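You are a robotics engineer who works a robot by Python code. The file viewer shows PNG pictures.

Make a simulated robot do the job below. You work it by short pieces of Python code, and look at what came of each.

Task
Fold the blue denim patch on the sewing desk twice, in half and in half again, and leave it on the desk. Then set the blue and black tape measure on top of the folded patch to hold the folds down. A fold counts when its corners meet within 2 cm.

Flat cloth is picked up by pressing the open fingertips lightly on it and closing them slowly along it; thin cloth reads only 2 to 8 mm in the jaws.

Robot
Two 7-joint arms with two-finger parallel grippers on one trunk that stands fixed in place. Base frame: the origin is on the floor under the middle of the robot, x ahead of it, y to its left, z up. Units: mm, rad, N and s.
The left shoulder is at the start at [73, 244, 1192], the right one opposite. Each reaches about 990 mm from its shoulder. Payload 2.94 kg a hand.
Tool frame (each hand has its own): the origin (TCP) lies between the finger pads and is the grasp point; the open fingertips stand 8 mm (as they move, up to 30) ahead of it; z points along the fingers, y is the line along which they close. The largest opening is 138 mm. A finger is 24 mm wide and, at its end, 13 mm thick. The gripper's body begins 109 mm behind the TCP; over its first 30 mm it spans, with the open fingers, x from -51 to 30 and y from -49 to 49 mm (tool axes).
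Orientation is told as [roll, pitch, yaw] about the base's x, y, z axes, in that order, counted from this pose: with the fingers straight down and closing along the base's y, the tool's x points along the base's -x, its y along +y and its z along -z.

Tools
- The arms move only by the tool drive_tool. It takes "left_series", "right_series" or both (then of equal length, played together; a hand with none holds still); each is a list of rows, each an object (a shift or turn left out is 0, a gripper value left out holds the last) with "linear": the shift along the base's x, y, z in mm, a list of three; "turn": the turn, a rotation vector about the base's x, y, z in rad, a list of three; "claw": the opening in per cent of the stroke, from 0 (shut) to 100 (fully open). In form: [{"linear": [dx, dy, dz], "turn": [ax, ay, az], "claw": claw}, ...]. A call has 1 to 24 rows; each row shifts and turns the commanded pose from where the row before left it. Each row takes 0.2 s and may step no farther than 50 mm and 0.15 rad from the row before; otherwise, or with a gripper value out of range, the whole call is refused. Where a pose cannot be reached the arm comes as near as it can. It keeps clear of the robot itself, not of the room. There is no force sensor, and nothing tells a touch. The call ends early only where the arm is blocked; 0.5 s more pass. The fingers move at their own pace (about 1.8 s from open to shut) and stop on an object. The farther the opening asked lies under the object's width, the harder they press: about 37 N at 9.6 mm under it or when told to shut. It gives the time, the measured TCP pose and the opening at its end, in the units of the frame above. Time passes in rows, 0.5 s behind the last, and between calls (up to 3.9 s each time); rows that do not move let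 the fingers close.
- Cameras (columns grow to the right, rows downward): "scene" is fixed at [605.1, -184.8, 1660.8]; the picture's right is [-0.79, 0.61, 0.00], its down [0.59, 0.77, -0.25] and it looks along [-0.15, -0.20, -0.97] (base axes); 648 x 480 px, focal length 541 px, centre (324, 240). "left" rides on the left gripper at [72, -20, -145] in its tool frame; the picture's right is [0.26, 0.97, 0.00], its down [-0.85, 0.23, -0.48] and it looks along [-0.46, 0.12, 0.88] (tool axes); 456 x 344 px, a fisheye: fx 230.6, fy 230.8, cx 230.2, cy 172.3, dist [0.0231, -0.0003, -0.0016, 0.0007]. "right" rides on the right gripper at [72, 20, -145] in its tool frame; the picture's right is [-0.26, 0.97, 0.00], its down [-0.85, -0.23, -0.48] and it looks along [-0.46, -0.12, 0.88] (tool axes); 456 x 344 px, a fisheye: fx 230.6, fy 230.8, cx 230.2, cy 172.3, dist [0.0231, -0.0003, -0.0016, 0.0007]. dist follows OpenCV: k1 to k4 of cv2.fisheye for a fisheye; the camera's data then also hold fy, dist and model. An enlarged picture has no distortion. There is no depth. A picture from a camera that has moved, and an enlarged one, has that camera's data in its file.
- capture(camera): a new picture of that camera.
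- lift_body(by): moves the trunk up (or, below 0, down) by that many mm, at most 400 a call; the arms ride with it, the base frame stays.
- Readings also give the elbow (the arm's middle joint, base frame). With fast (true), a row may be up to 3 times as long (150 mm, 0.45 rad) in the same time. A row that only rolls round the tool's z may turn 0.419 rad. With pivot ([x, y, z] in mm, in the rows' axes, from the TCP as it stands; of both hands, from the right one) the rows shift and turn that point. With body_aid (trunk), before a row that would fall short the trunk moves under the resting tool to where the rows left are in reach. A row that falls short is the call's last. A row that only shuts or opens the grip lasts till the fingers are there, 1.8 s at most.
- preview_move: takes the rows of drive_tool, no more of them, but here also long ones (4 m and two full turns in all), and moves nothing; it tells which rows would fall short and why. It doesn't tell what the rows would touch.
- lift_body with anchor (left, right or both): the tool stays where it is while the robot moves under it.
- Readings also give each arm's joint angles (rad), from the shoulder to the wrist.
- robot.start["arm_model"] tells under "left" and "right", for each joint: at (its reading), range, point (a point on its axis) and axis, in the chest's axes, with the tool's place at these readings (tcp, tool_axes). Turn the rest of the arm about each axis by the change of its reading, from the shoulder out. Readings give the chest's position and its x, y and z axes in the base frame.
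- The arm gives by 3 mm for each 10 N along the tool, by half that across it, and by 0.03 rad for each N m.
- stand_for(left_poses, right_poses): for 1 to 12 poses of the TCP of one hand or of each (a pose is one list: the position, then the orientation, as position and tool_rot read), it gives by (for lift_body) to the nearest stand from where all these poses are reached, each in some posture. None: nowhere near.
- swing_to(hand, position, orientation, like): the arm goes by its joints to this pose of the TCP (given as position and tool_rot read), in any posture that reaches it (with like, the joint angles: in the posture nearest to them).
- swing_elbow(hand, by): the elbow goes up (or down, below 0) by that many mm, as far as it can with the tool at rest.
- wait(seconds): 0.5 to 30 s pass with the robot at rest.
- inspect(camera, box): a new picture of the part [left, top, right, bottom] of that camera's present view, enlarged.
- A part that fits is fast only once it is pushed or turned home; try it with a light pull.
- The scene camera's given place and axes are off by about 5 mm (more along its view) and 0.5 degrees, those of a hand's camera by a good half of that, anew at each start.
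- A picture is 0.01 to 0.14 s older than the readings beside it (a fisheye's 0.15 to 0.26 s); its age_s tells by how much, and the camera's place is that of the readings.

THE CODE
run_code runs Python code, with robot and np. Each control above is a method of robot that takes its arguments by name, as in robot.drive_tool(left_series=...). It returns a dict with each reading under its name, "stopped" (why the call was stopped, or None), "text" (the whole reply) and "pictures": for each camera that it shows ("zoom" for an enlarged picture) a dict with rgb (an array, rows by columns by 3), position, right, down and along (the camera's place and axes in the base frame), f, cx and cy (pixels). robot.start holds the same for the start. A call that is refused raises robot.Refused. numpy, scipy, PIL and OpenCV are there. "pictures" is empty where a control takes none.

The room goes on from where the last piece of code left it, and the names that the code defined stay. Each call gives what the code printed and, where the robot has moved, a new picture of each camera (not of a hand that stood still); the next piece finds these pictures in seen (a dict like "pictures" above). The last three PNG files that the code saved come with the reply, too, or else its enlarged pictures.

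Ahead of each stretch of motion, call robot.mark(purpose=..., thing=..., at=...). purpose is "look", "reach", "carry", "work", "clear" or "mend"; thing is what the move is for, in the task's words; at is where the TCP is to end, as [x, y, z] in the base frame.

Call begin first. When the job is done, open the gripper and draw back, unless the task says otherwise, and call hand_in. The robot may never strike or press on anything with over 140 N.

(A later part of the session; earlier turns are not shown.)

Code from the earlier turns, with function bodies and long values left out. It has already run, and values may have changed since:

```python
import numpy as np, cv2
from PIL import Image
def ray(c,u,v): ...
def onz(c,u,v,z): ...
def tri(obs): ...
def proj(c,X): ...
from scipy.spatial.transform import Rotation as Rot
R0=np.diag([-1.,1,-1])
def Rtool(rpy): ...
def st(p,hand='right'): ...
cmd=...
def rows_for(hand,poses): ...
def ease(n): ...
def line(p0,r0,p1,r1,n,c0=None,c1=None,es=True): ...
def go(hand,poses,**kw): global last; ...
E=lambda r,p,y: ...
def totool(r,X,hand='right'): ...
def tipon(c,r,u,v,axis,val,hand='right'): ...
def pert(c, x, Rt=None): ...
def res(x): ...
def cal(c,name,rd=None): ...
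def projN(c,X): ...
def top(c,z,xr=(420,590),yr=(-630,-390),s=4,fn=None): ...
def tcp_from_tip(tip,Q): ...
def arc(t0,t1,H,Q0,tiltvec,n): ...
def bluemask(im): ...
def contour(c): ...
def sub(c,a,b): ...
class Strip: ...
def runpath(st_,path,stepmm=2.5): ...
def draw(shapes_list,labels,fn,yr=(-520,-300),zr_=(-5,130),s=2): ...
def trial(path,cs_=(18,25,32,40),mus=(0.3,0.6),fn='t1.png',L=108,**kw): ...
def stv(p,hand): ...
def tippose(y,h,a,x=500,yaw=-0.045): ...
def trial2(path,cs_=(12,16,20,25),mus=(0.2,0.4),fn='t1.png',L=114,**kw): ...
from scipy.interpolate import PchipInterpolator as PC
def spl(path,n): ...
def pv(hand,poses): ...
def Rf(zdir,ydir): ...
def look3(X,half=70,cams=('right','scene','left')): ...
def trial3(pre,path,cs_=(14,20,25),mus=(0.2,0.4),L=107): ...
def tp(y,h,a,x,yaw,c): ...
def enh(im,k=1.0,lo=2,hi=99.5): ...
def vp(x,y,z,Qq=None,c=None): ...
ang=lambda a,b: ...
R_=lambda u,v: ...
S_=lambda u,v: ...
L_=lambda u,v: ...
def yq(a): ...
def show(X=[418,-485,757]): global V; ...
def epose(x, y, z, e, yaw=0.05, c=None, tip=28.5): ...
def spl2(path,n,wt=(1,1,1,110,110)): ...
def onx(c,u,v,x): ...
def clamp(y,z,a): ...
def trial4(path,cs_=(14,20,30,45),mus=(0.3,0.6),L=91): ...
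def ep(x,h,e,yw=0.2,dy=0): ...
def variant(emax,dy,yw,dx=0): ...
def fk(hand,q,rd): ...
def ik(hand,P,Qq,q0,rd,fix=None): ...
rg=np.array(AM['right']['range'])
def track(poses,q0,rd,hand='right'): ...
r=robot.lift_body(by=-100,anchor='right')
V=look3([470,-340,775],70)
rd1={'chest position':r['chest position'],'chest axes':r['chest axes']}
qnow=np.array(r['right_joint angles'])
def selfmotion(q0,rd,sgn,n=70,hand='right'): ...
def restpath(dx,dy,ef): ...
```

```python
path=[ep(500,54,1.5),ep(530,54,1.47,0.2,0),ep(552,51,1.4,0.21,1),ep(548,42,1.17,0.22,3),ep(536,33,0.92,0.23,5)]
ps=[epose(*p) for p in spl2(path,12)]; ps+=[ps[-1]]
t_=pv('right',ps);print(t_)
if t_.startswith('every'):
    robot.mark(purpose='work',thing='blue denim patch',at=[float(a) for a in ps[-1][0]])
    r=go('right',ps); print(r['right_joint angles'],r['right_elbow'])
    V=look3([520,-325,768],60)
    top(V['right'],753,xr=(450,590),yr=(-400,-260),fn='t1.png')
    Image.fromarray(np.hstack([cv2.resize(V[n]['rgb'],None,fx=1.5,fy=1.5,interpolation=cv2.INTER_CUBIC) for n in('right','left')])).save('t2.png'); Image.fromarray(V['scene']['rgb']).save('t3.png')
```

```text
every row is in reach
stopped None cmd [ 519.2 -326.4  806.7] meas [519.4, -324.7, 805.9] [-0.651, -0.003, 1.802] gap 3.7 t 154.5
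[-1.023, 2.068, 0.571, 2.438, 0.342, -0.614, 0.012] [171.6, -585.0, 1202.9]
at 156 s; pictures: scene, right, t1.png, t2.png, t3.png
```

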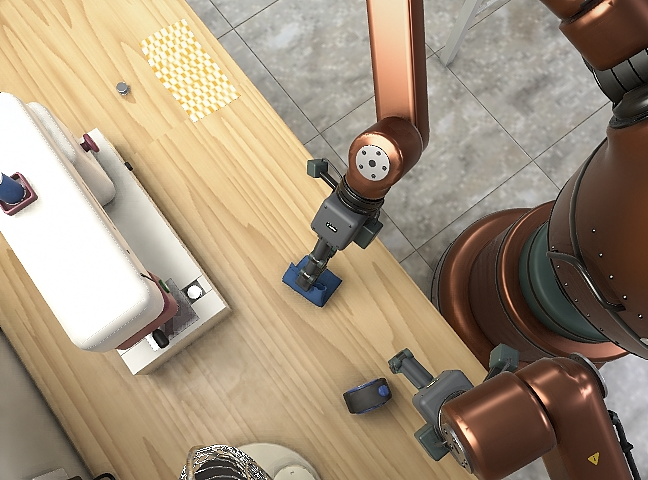

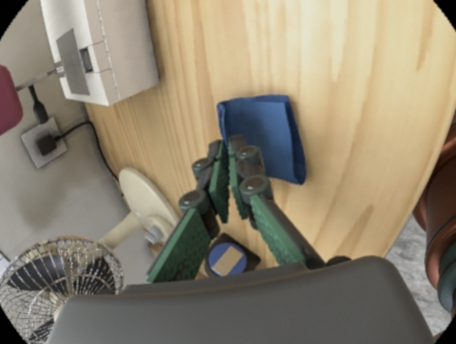

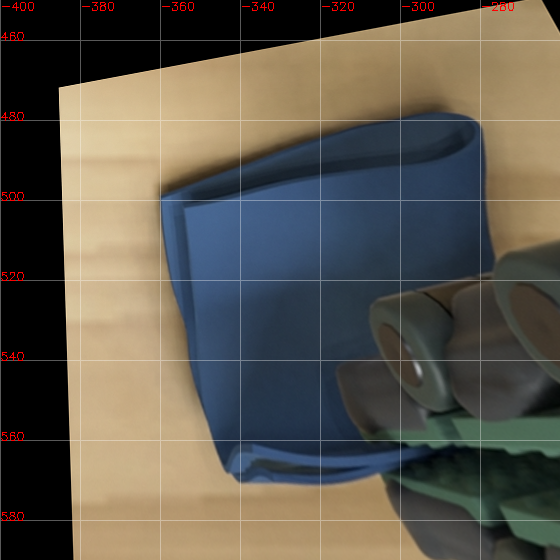

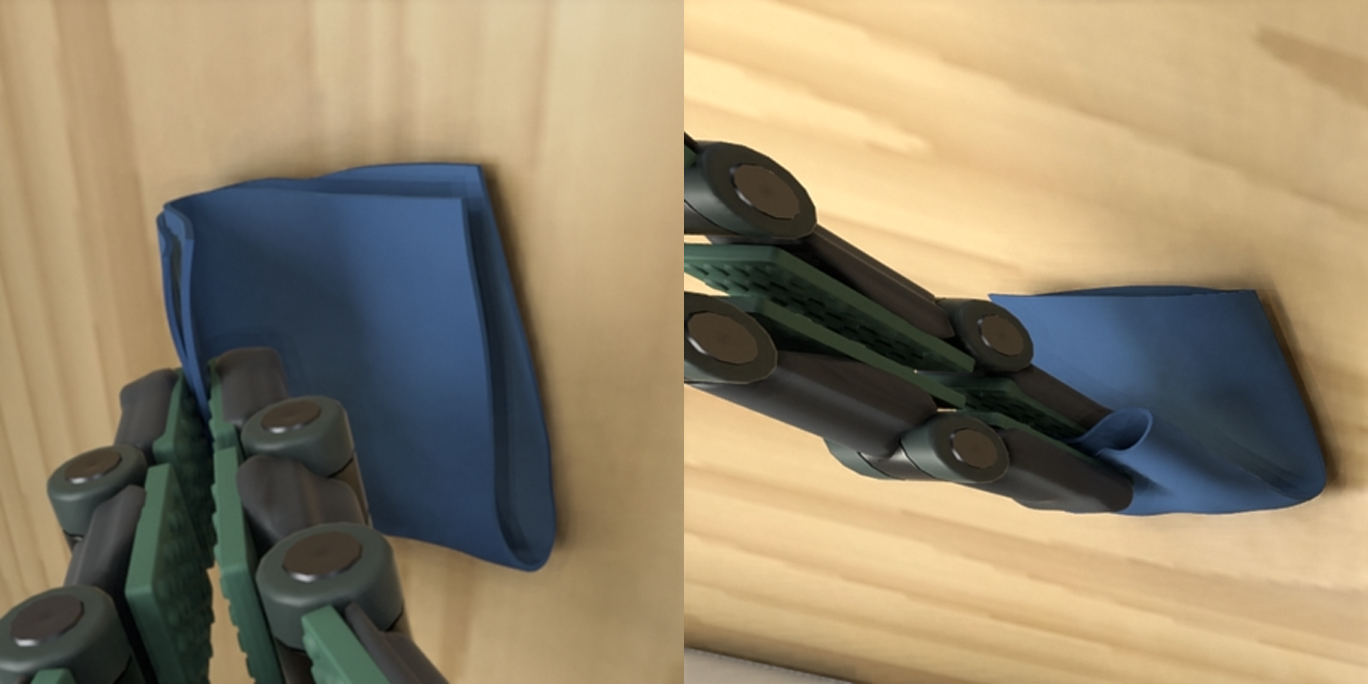

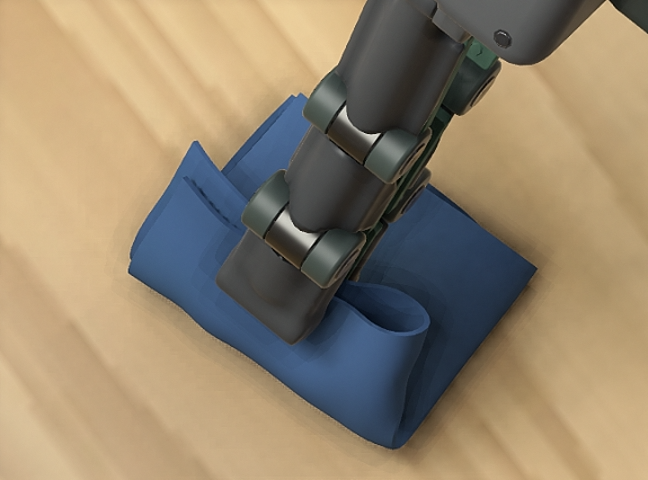

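```python
p0=path[-1]
path=[p0,(520,-321.8,751+25,0.7,0.23),(503.5,-320.5,751+17,0.5,0.23)]
ps=[epose(*p) for p in spl2(path,8)]; ps+=[ps[-1]]
t_=pv('right',ps);print(t_)
print(pv('right',ps+[epose(465,-329,751+35,0.5,0.23)]))
def show2(X=[515,-318,760],half=60):
    global V
    V=look3(X,half)
    Image.fromarray(np.hstack([top(V['right'],755,xr=(450,590),yr=(-390,-250)),top(V['scene'],755,xr=(450,590),yr=(-390,-250))])).save('t1.png')
    Image.fromarray(np.hstack([cv2.resize(V[n]['rgb'],None,fx=1.5,fy=1.5,interpolation=cv2.INTER_CUBIC) for n in('right','left')])).save('t2.png'); Image.fromarray(V['scene']['rgb']).save('t3.png')
if t_.startswith('every'):
    robot.mark(purpose='work',thing='blue denim patch',at=[float(a) for a in ps[-1][0]])
    r=go('right',ps); print(r['right_joint angles'],r['right_elbow'])
    show2()
```

```text
every row is in reach
every row is in reach
stopped None cmd [ 479.1 -326.2  781.7] meas [477.8, -324.3, 781.4] [-1.071, -0.005, 1.801] gap 3.9 t 163.4
[-1.182, 2.248, 0.223, 2.316, -0.906, -0.991, 1.033] [225.0, -568.9, 1193.1]
at 166 s; pictures: scene, right, t1.png, t2.png, t3.png
```

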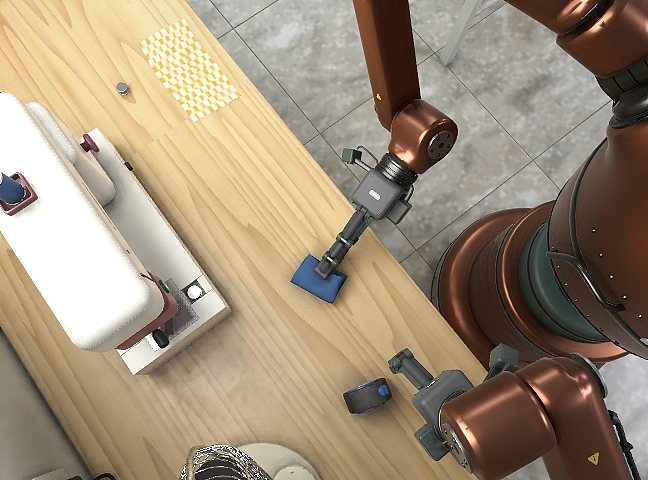

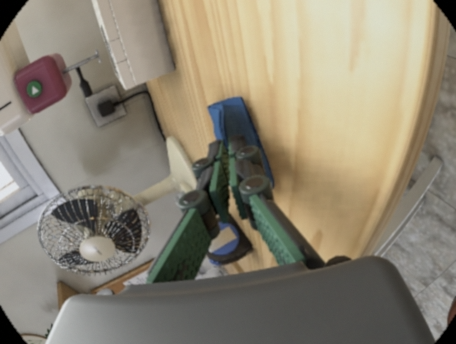

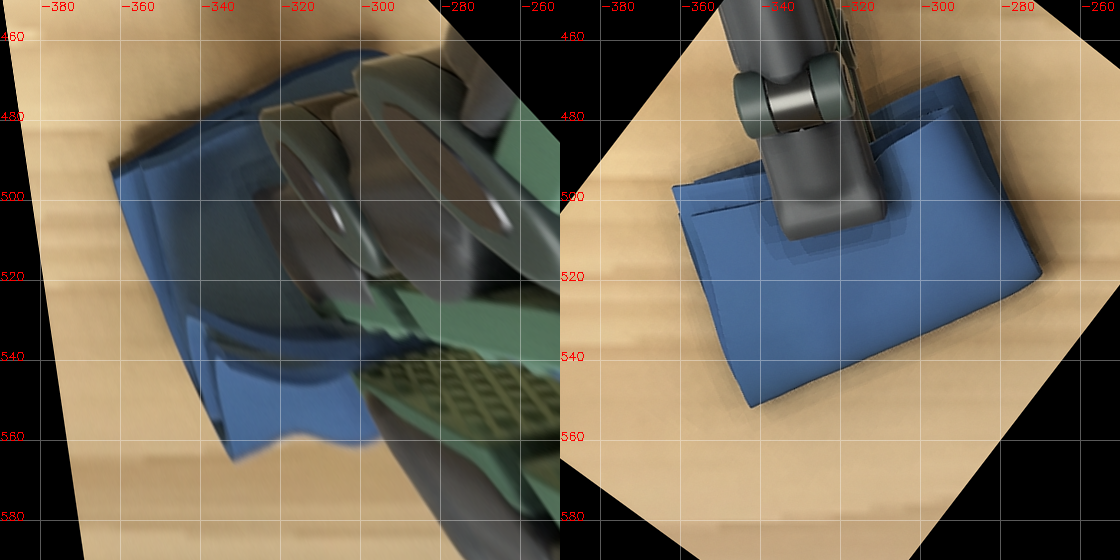

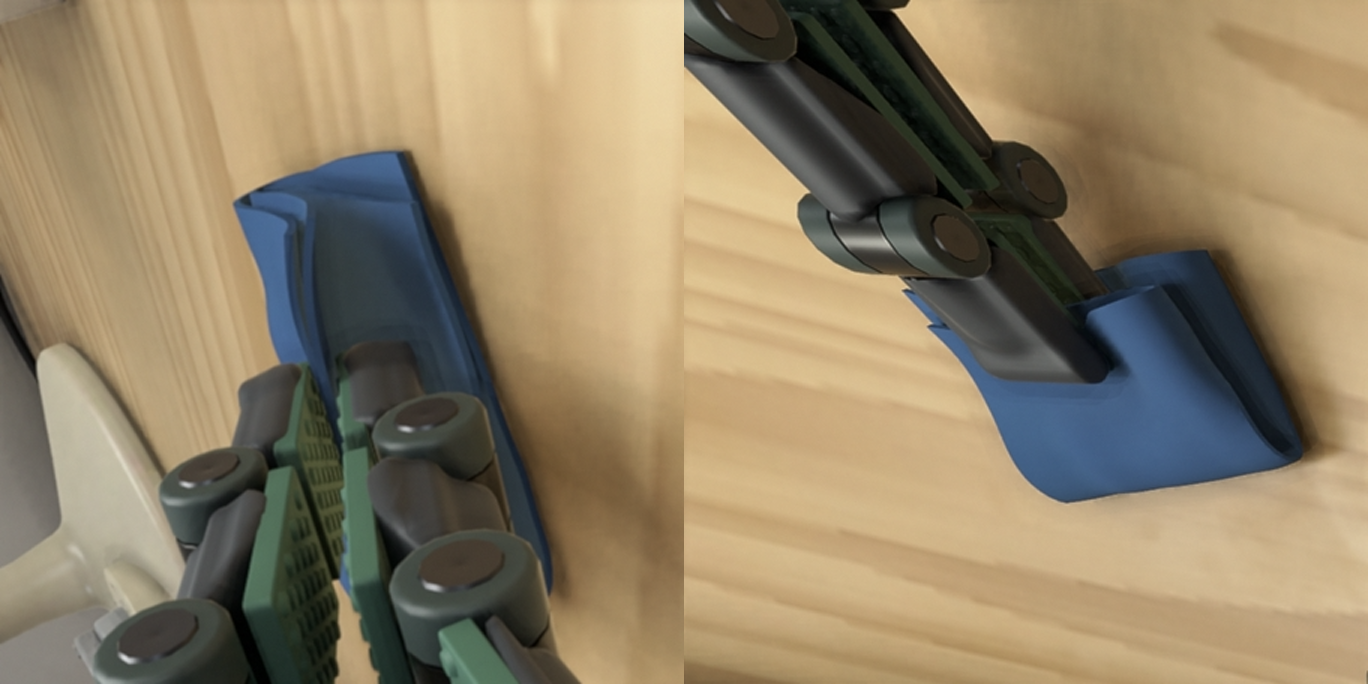

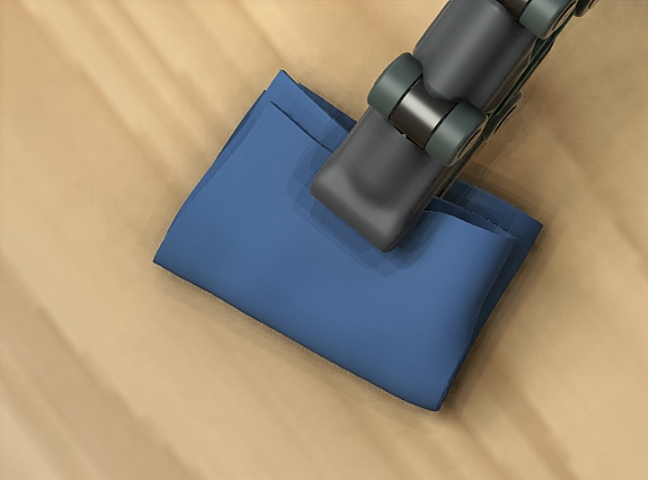

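```python
R_=lambda u,v:(V['right'],u/1.5,v/1.5);S_=lambda u,v:(V['scene'],u,v);L_=lambda u,v:(V['left'],(u-684)/1.5,v/1.5)
print('inner top',tri([R_(303,201),S_(282,69),L_(904,291)]))
print('outer top',tri([R_(288,222),S_(272,100),L_(928,326)]))
print('outer bot',onz(*R_(402,152),750),onz(*R_(402,152),752.5),'inner bot',onz(*R_(412,201),753),onz(*R_(412,201),756))
print('crease open end',tri([R_(234,202),S_(153,262),L_(1066,501)]),'crease loop end',tri([S_(438,411),L_(1302,456)]))
print('loop bot',tri([S_(543,225),L_(1208,251)]),'loop top',tri([S_(510,238),L_(1154,286)]))
A=look3([497,-355,762],25,cams=('right',))
```

```text
inner top (array([ 498.2, -358.6,  769.5]), [0.3, 0.5, 0.4])
outer top (array([ 505. , -353.6,  770.2]), [0.8, 0.6, 0.4])
outer bot [ 501.3 -358.2  750. ] [ 497.1 -360.2  752.5] inner bot [ 495.1 -353.1  753. ] [ 490.1 -355.7  756. ]
crease open end (array([ 551. , -339.7,  759.5]), [1.3, 2.1, 1.4]) crease loop end (array([ 518. , -269.4,  754.9]), [0.2, 0.2])
loop bot (array([ 468.5, -290.4,  753.4]), [0.1, 0.1]) loop top (array([ 479.2, -290.8,  772.2]), [0.6, 0.6])
at 170 s; pictures: 337_zoom.png
```

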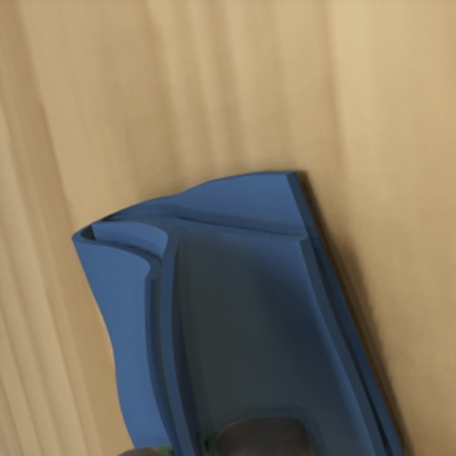

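```python
nrm=np.array([np.sin(.5)*np.cos(.23),np.sin(.5)*np.sin(.23),np.cos(.5)]); t0=np.array([503.5,-320.5,768])
ps=[epose(*(t0+nrm*4.5),0.5,0.23,c=9),epose(*(t0+nrm*9-[2,0.5,0]),0.5,0.23,c=16),epose(*(t0+nrm*9-[2.5,0.6,0]),0.5,0.23)]
t_=pv('right',ps);print(t_)
robot.mark(purpose='clear',thing='blue denim patch',at=[float(a) for a in ps[-1][0]])
r=go('right',ps)
show2()
```

```text
every row is in reach
stopped None cmd [ 480.8 -325.8  789.6] meas [479.5, -324.5, 789.5] [-1.072, 0.001, 1.803] gap 21.9 t 175.9
at 176 s; pictures: scene, right, t1.png, t2.png, t3.png
```

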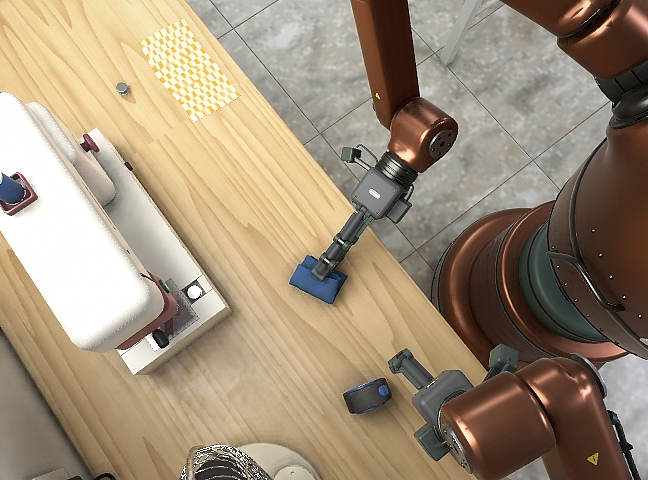

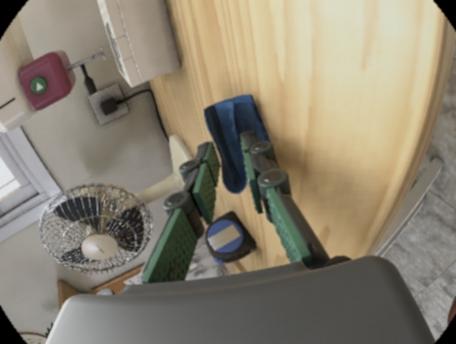

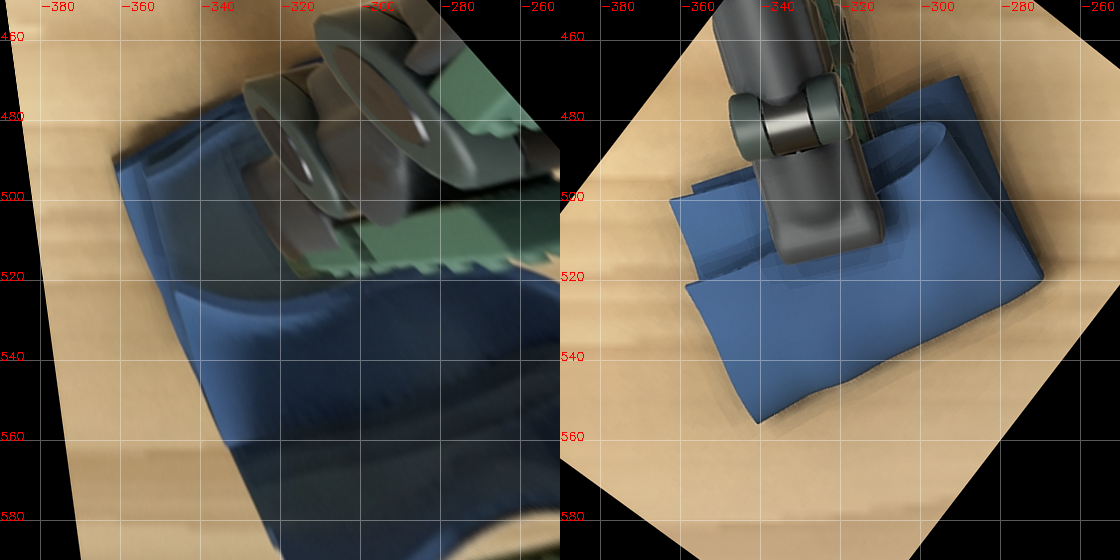

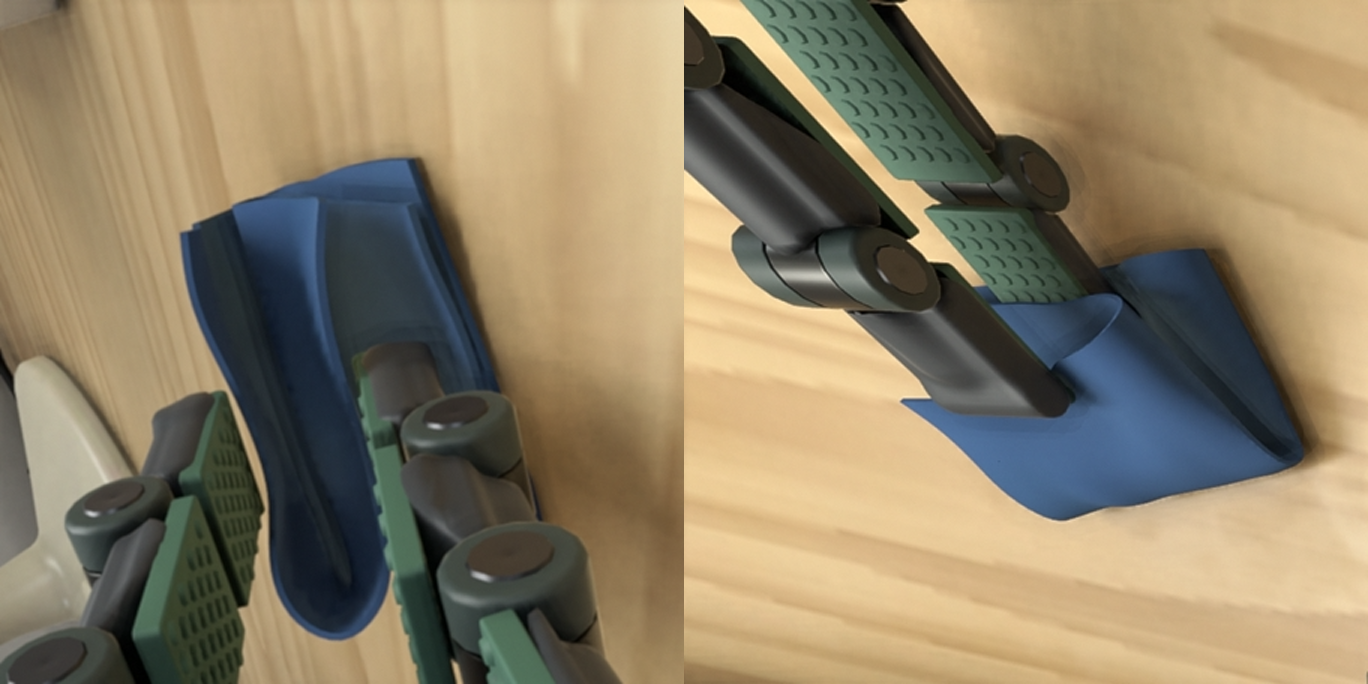

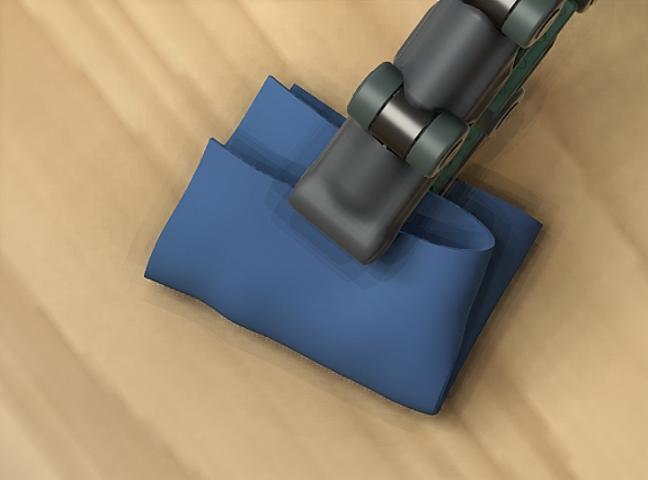

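```python
Cc=np.array([509.4,-314.5,751.]); ya=0.39; U=np.array([np.cos(ya),np.sin(ya),0]); Vv=np.array([-np.sin(ya),np.cos(ya),0]); Z=np.array([0,0,1.])
def loc(X): d=np.array(X)-Cc; return np.array([d@U,d@Vv,d[2]])
def jaw(lo,up,v,yaw):
    lo=np.array(lo,float);up=np.array(up,float); g=np.linalg.norm(up-lo); e=np.arctan2(*(up-lo)); m=(lo+up)/2
    X=Cc+U*m[0]+Vv*v+Z*m[1]; return epose(*X,e,yaw,c=g/1.38,tip=29.7),g,e
tipc=cmd['right'][0]+29.7*(cmd['right'][1].as_matrix()@R0)[:,2]
print(loc(tipc),loc(tipc-11*nrm),loc(tipc+11*nrm))
R_=lambda u,v:(V['right'],u/1.5,v/1.5)
print('outer top',loc(tri([R_(182,234),S_(211,137),L_(902,400)])[0]),'inner top',loc(tri([R_(323,199),S_(270,75)])[0]))
lo0=loc(tipc-11*nrm);up0=loc(tipc+11*nrm)
ps=[]
for s in ease(7):
    p,g,e=jaw(lo0[[0,2]]+s*(np.array([-33,13])-lo0[[0,2]]),up0[[0,2]]+s*(np.array([7,41])-up0[[0,2]]),lo0[1]*(1-s)+(-2)*s,0.23+s*0.1); ps.append(p); print(round(g,1),round(e,2),p[0])
ps.append(ps[-1][:2]+(None,))
print(pv('right',ps),max(np.linalg.norm(q['turn']) for q in rows_for('right',ps)))
```

```text
[-5.  -3.8 24.3] [-10.2  -2.9  14.7] [ 0.2 -4.6 34. ]
outer top [ -1.7 -39.8  31.3] inner top [-25.3 -37.4  15.6]
24.2 0.58 [ 481.1 -325.2  792. ]
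27.7 0.69 [ 481.8 -325.4  794.8]
32.1 0.78 [ 482.3 -325.7  797.3]
37.0 0.85 [ 482.6 -326.   799.2]
41.8 0.9 [ 482.5 -326.3  800.7]
45.9 0.94 [ 482.3 -326.6  801.7]
48.8 0.96 [ 482.  -326.8  802.3]
every row is in reach 0.10368893671887751
at 176 s; pictures: scene
```

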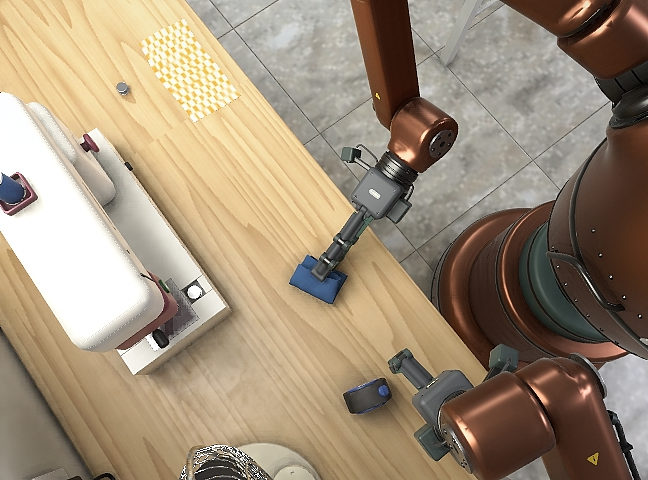

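```python
ps=[]
for s in ease(8):
    lo=lo0[[0,2]]+s*(np.array([-32,16])-lo0[[0,2]])+[0,2.5*np.sin(np.pi*min(1,s+0.15))]
    up=up0[[0,2]]+s*(np.array([12,37])-up0[[0,2]])+[0,3*np.sin(np.pi*min(1,s+0.15))]
    p,g,e=jaw(lo,up,lo0[1]*(1-s)+(-2)*s,0.23+s*0.1); ps.append(p)
# keep each change of the opening over 3 mm
for i in (0,2,4,6): ps[i]=ps[i][:2]+(None,)
ps.append(ps[-1][:2]+(None,))
t_=pv('right',ps);print(t_,max(np.linalg.norm(q['turn']) for q in rows_for('right',ps)),[p[2] for p in ps])
if t_.startswith('every'):
    robot.mark(purpose='clear',thing='blue denim patch',at=[float(a) for a in ps[-1][0]])
    r=go('right',ps); print(r['right_joint angles'])
    show2()
```

```text
every row is in reach 0.11990638244527022 [None, np.float64(19.185741487749894), None, np.float64(24.7280853386002), None, np.float64(30.848492889110794), None, np.float64(35.32933838622871), None]
stopped None cmd [ 488.8 -324.3  804.3] meas [487.5, -323.8, 804.1] [-0.445, -0.002, 1.902] gap 48.1 t 178.1
[-0.403, 2.566, -0.187, 2.332, -0.255, -0.134, 0.86]
at 178 s; pictures: scene, right, t1.png, t2.png, t3.png
```

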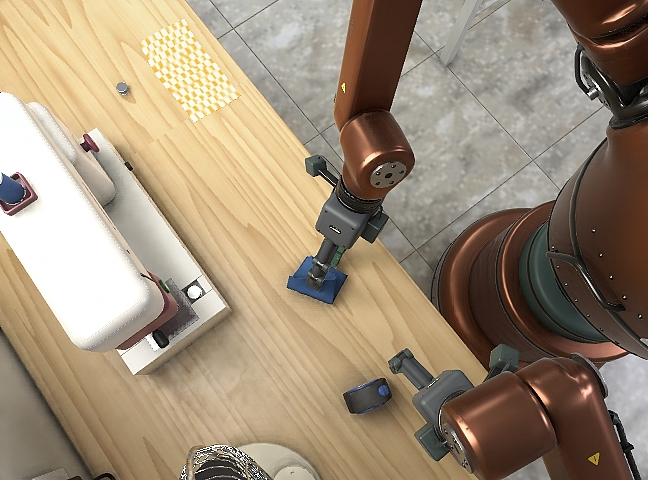

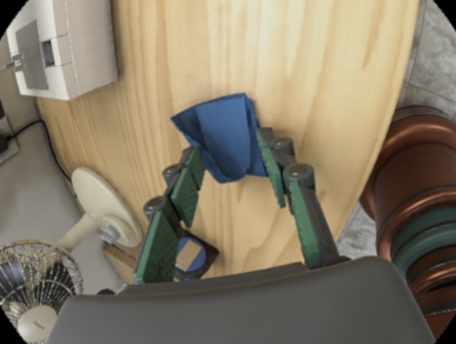

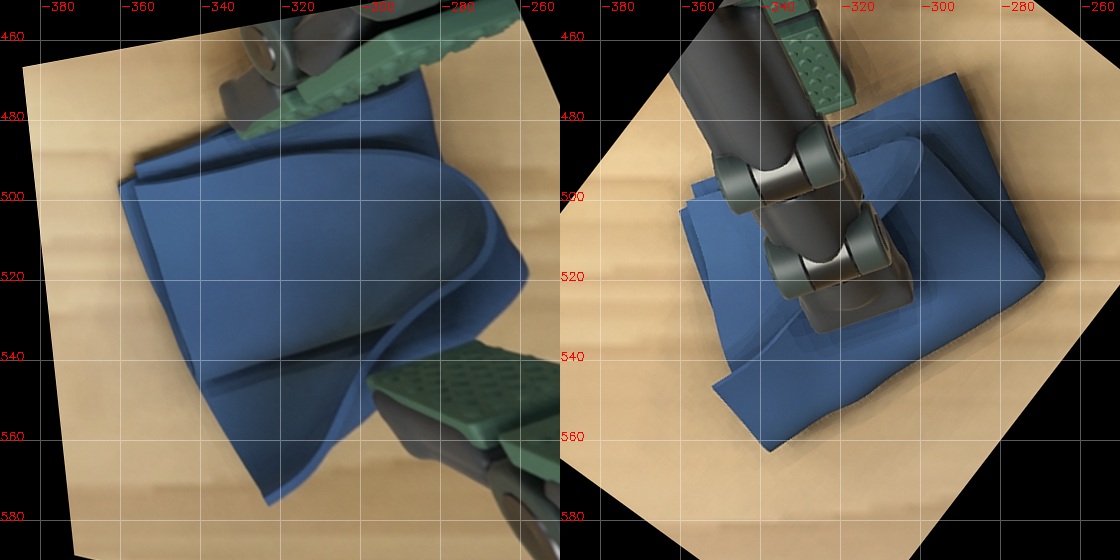

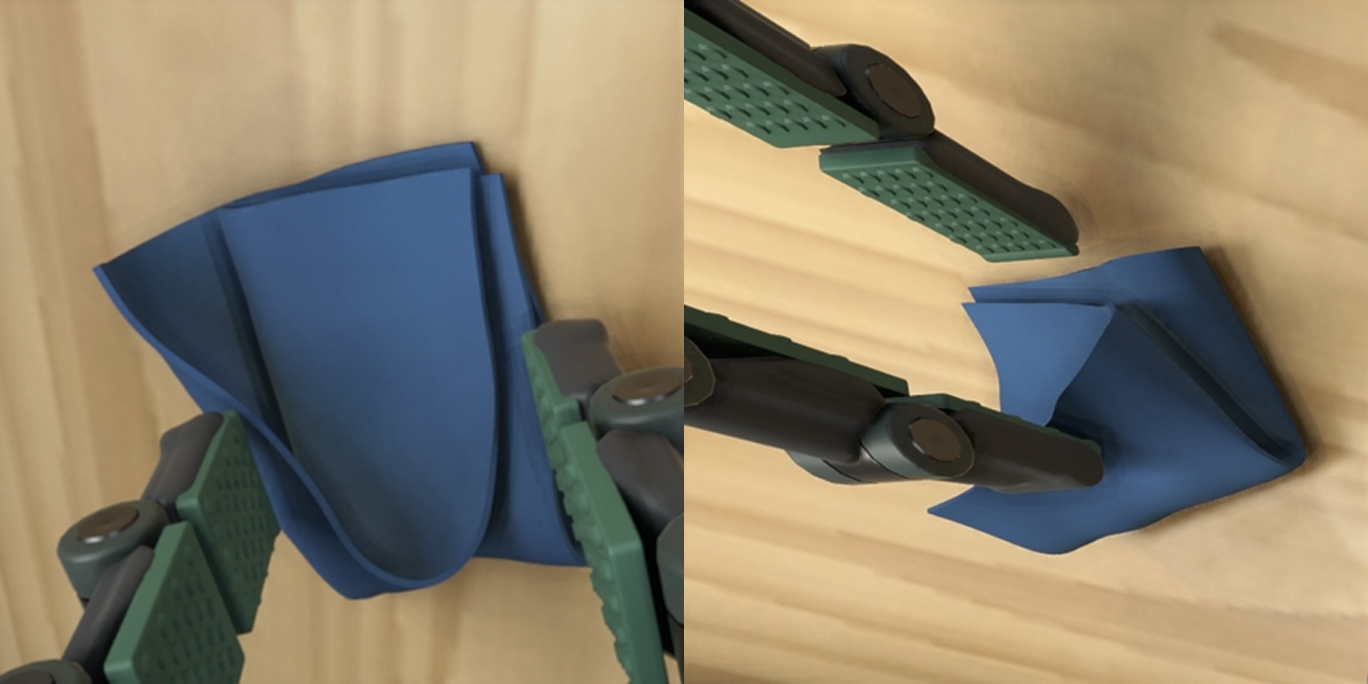

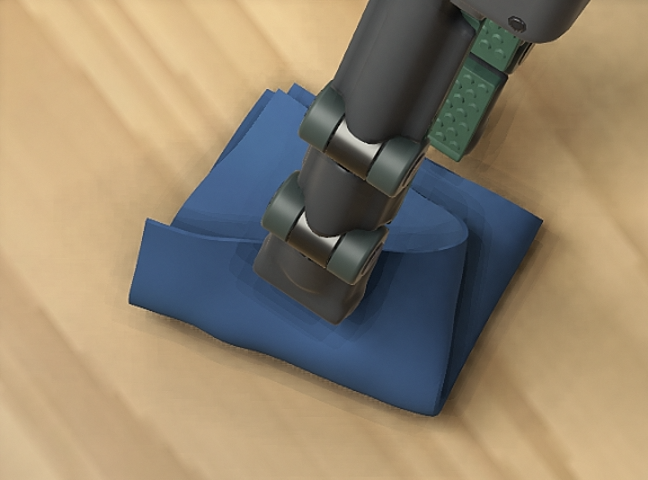

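```python
from scipy.interpolate import interp1d
ce=np.array([(96,268),(125,313),(170,360),(215,397),(255,425),(290,455),(320,495),(350,545),(385,577),(420,585),(460,570),(485,535),(495,470),(495,380),(487,300),(476,220),(470,170)],float)
cf=interp1d(np.linspace(0,1,len(ce)),ce,axis=0,kind='cubic')(np.linspace(0,1,400))
for sp,rg_ in (((148,219),(0,30)),((200,234),(0,150)),((260,240),(0,200)),((390,252),(80,230)),((440,250),(120,260)),((467,232),(150,300)),((420,195),(250,400))):
    b=min((tri([R_(*c),S_(*sp)]) for c in cf[rg_[0]:rg_[1]]),key=lambda t:t[1][0]); print(sp,loc(b[0]),b[1])
print('inner top corner',loc(tri([R_(470,168),S_(279,91),L_(962,304)])[0]),'inner bot',loc(tri([R_(500,174),S_(294,84),L_(969,288)])[0]),'outer bot',loc(tri([R_(473,142),S_(266,91)])[0]))
print('loop bot',loc(tri([S_(543,221),L_(1199,247)])[0]),'kink',loc(tri([S_(437,415),L_(1306,455)])[0]),'crease open',loc(tri([S_(129,303),L_(1055,553)])[0]))
Rm=Rtool(r['right_tool_rot']); tc=np.array(r['right_position'])+29.7*Rm[:,2]; print('fingers',loc(tc+24*Rm[:,1]),loc(tc-24*Rm[:,1]))
```

```text
(148, 219) [ 24.1 -41.4  38.9] [2.0, 2.0]
(200, 234) [ 21.4 -30.7  38.7] [0.1, 0.1]
(260, 240) [ 15.2 -17.6  37.2] [0.0, 0.0]
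(390, 252) [ 1.5 10.6 33.9] [0.1, 0.1]
(440, 250) [-4.6 21.1 36.6] [0.1, 0.1]
(467, 232) [-11.6  24.6  37.2] [0.0, 0.0]
(420, 195) [-19.6   7.4   3.7] [0.1, 0.1]
inner top corner [-25.9 -35.6   4.3] inner bot [-29.7 -33.3   2.2] outer bot [-25.4 -38.5  -3.2]
loop bot [-29.4  37.4   4.5] kink [25.2 38.5  2. ] crease open [ 41.7 -39.6  18.7]
fingers [-32.6   0.3  16. ] [10.6 -2.3 36.6]
at 178 s; pictures: none, as the robot has not moved
```

```python
def tipext(g): return 30-((g-32)/32)**2*2.4 if g<32 else 30-((g-32)/106)**2*22
def upose(u,h,g,e,v,yaw=0.39,setc=True):
    m=np.array([u,h])-g/2*np.array([np.sin(e),np.cos(e)]); X=Cc+U*m[0]+Vv*v+Z*m[1]
    return epose(*X,e,yaw,c=(g/1.38 if setc else None),tip=tipext(g))
seq=[(12,37,48.8,1.126,-2,0.33),(17,42,55,1.18,-4,0.35),(25,38,61,1.26,-7,0.38),(24,30,61,1.33,-9,0.39),(12,27,54,1.37,-9,0.39),(0,21,44,1.43,-8.5,0.39),(-7,14,35,1.5,-8,0.39),(-9.5,10,30,1.55,-8,0.39)]
A_=np.array(seq);d=np.r_[0,np.cumsum(np.linalg.norm(np.diff(A_[:,:2],axis=0),axis=1))]
Q_=PC(d/d[-1],A_)(np.linspace(0,1,13)[1:])
ps=[];gl=48.8
for k,q in enumerate(Q_):
    sc_=abs(q[2]-gl)>3.2
    if sc_: gl=q[2]
    ps.append(upose(*q,setc=sc_))
ps.append(ps[-1][:2]+(None,))
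print(pv('right',ps),[None if p[2] is None else round(p[2]) for p in ps])
def lpose(u,h,e,v,yaw=0.39):
    # closed fingers; u,h of the lower finger's outer tip corner
    m=np.array([u,h])+13.5*np.array([np.sin(e),np.cos(e)]); return epose(*(Cc+U*m[0]+Vv*v+Z*m[1]),e,yaw,tip=27.6)
for ef in (0.7,0.5,0.4):
    print(ef,pv('right',ps+[upose(-10,7,5,1.66,-8)]+[lpose(-23,6,e,-8) for e in np.linspace(1.5,ef,8)]+[lpose(-70,25,ef,-8)])[:200])
```

```text
every row is in reach [39, 42, None, None, None, None, 39, 36, 33, 29, 26, 22, None]
0.7 every row is in reach
0.5 every row is in reach
0.4 every row is in reach
at 178 s; pictures: scene
```

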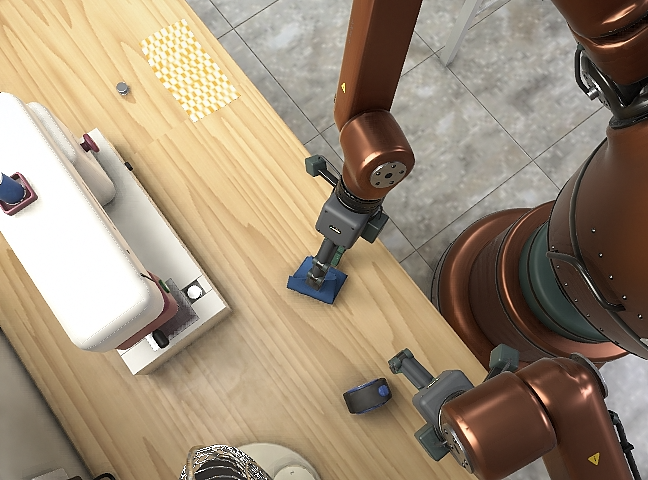

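```python
PSW=ps
robot.mark(purpose='work',thing='blue denim patch',at=[float(a) for a in PSW[-1][0]])
r=go('right',PSW[:8]+[PSW[7][:2]+(None,)]); print(r['right_joint angles'],Q_[7])
show2()
```

```text
stopped None cmd [ 491.  -331.6  800.1] meas [490.9, -331.0, 800.1] [-0.177, -0.002, 1.966] gap 48.9 t 180.2
[-0.482, 2.505, 0.258, 2.372, 1.628, -0.49, -0.827] [ 5.9 24.5 49.4  1.4 -8.8  0.4]
at 180 s; pictures: scene, right, t1.png, t2.png, t3.png
```

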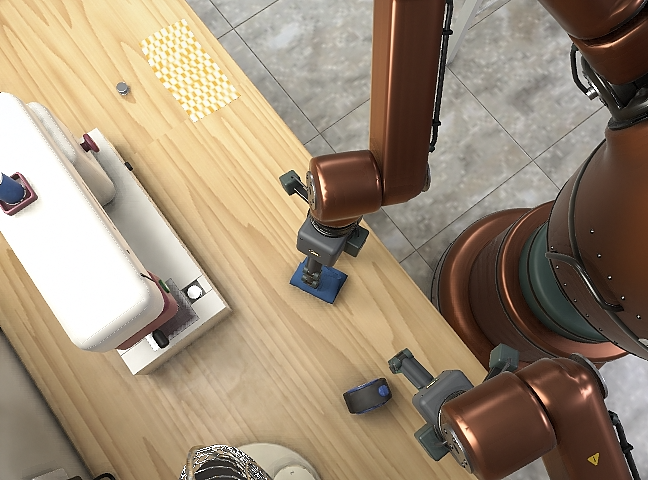

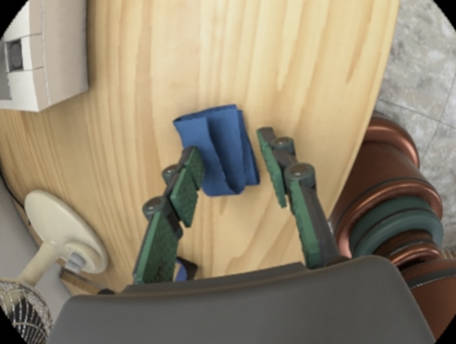

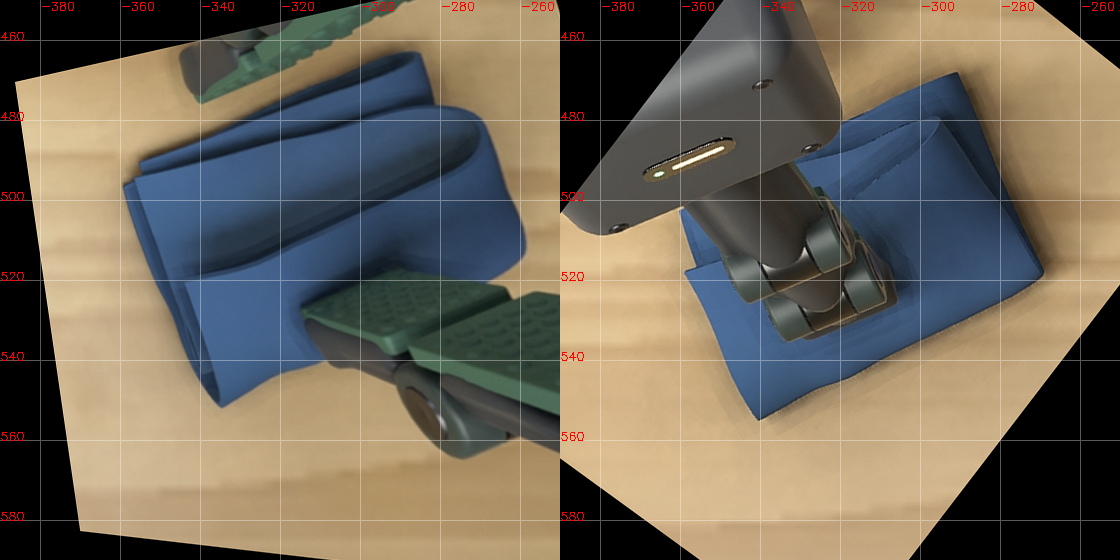

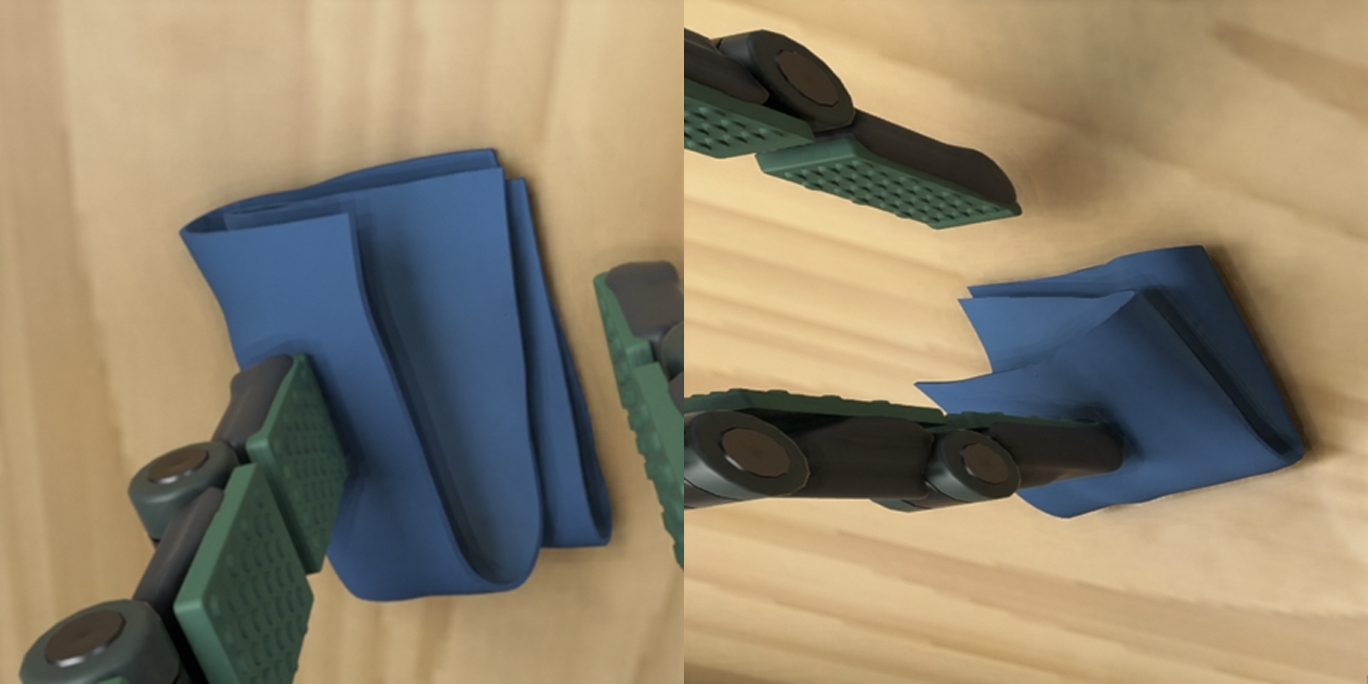

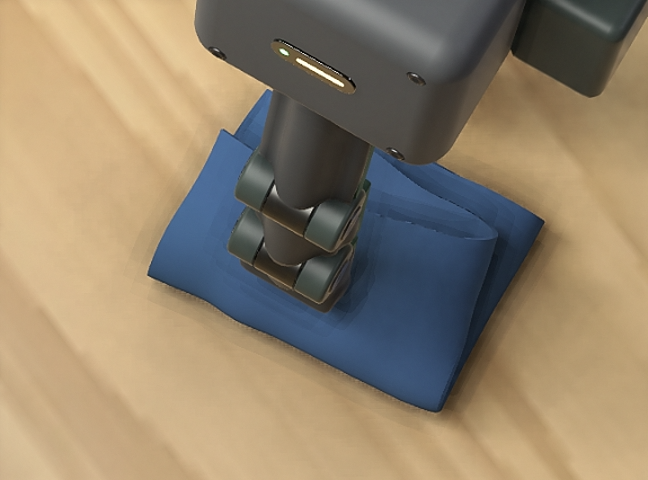

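```python
ps=PSW[8:12]+[upose(-10,8,30,1.57,-8,setc=False)]*2
robot.mark(purpose='work',thing='blue denim patch',at=[float(a) for a in ps[-1][0]])
r=go('right',ps); print(r['right_joint angles'])
show2()
```

```text
stopped None cmd [ 489.3 -331.4  789. ] meas [490.7, -329.1, 788.8] [-0.002, 0.0, 1.96] gap 29.8 t 181.7
[-0.689, 2.519, 0.527, 2.236, 1.855, -0.733, -0.976]
at 182 s; pictures: scene, right, t1.png, t2.png, t3.png
```

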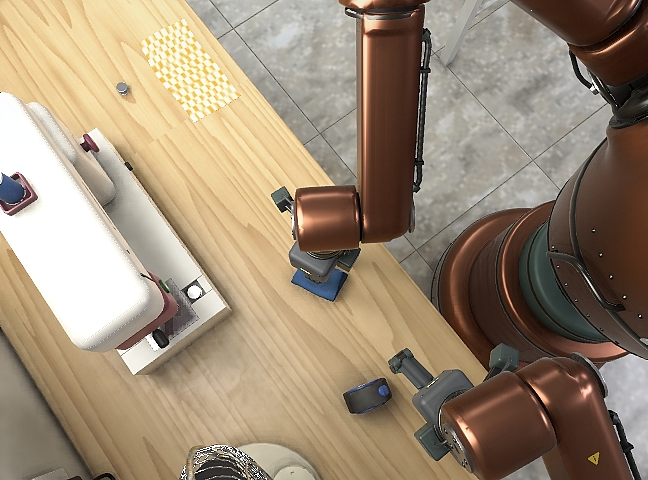

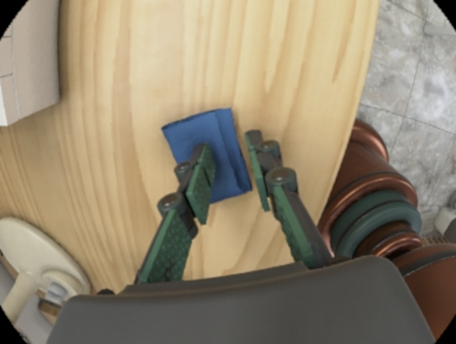

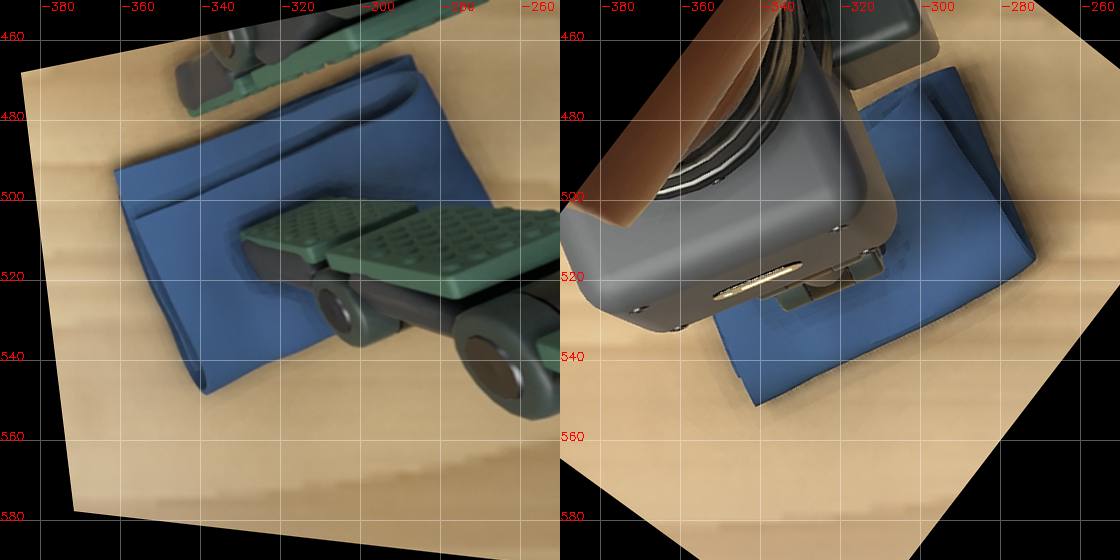

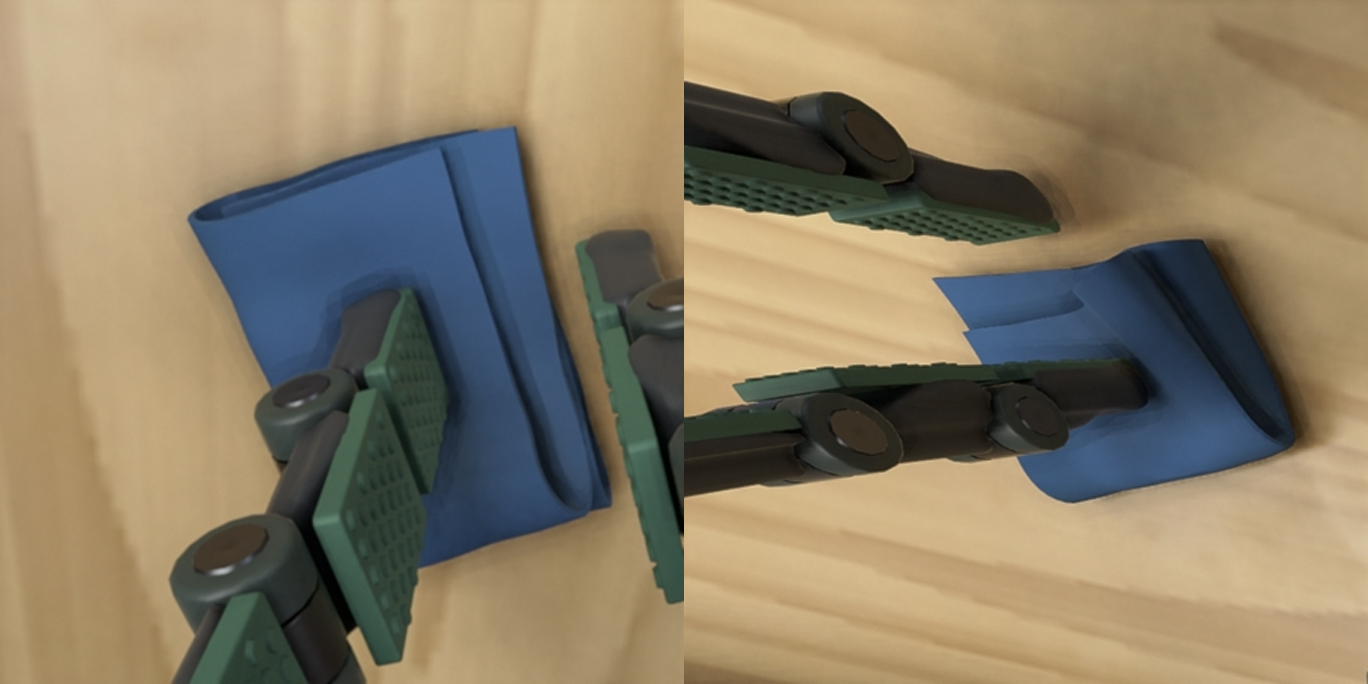

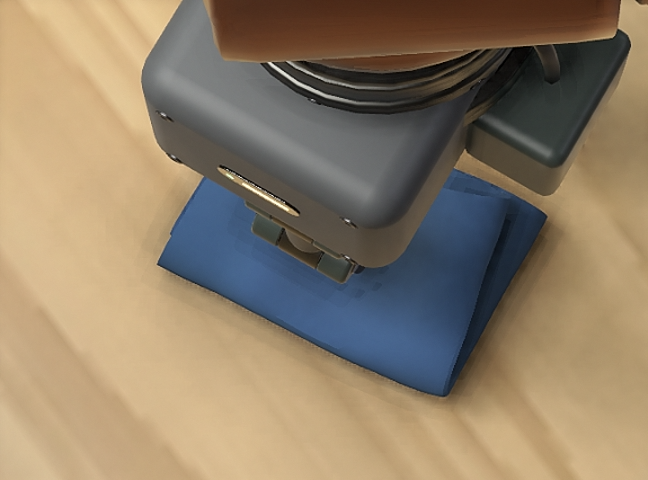

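```python
print('inner top',loc(tri([R_(515,126),L_(933,278)])[0]),'outer top',loc(tri([R_(442,147),L_(963,333)])[0]),'outer bot',loc(onz(*R_(478,130),752)))
print('loop bot',loc(tri([R_(610,506),S_(547,214),L_(1204,240)])[0]),'kink',loc(tri([S_(447,396),L_(1293,445)])[0]),'crease open',loc(tri([R_(189,217),S_(157,264),L_(1072,501)])[0]))
Rm=Rtool(r['right_tool_rot']); tc=np.array(r['right_position'])+30*Rm[:,2]; print('fingers',loc(tc+15*Rm[:,1]),loc(tc-15*Rm[:,1]))
VP=V
T=look3([562,-125,785],55,cams=('left','scene'))
z=robot.inspect(camera='right',box=[150,230,230,310])
print(T['left']['position'],r['left_position'])
```

```text
inner top [-32.4 -38.1   6.7] outer top [-19.3 -38.2   7.3] outer bot [-27.  -37.6   1. ]
loop bot [-31.2  39.5   6.1] kink [21.4 38.7  5.9] crease open [ 27.9 -39.    4.8]
fingers [-37.8  -6.4   7.8] [-7.8 -6.4  7.8]
[ 436.5  -77.4 1035.8] [508.2, -58.6, 891.2]
at 182 s; pictures: 380_zoom.png, 382_zoom.png, 383_zoom.png
```

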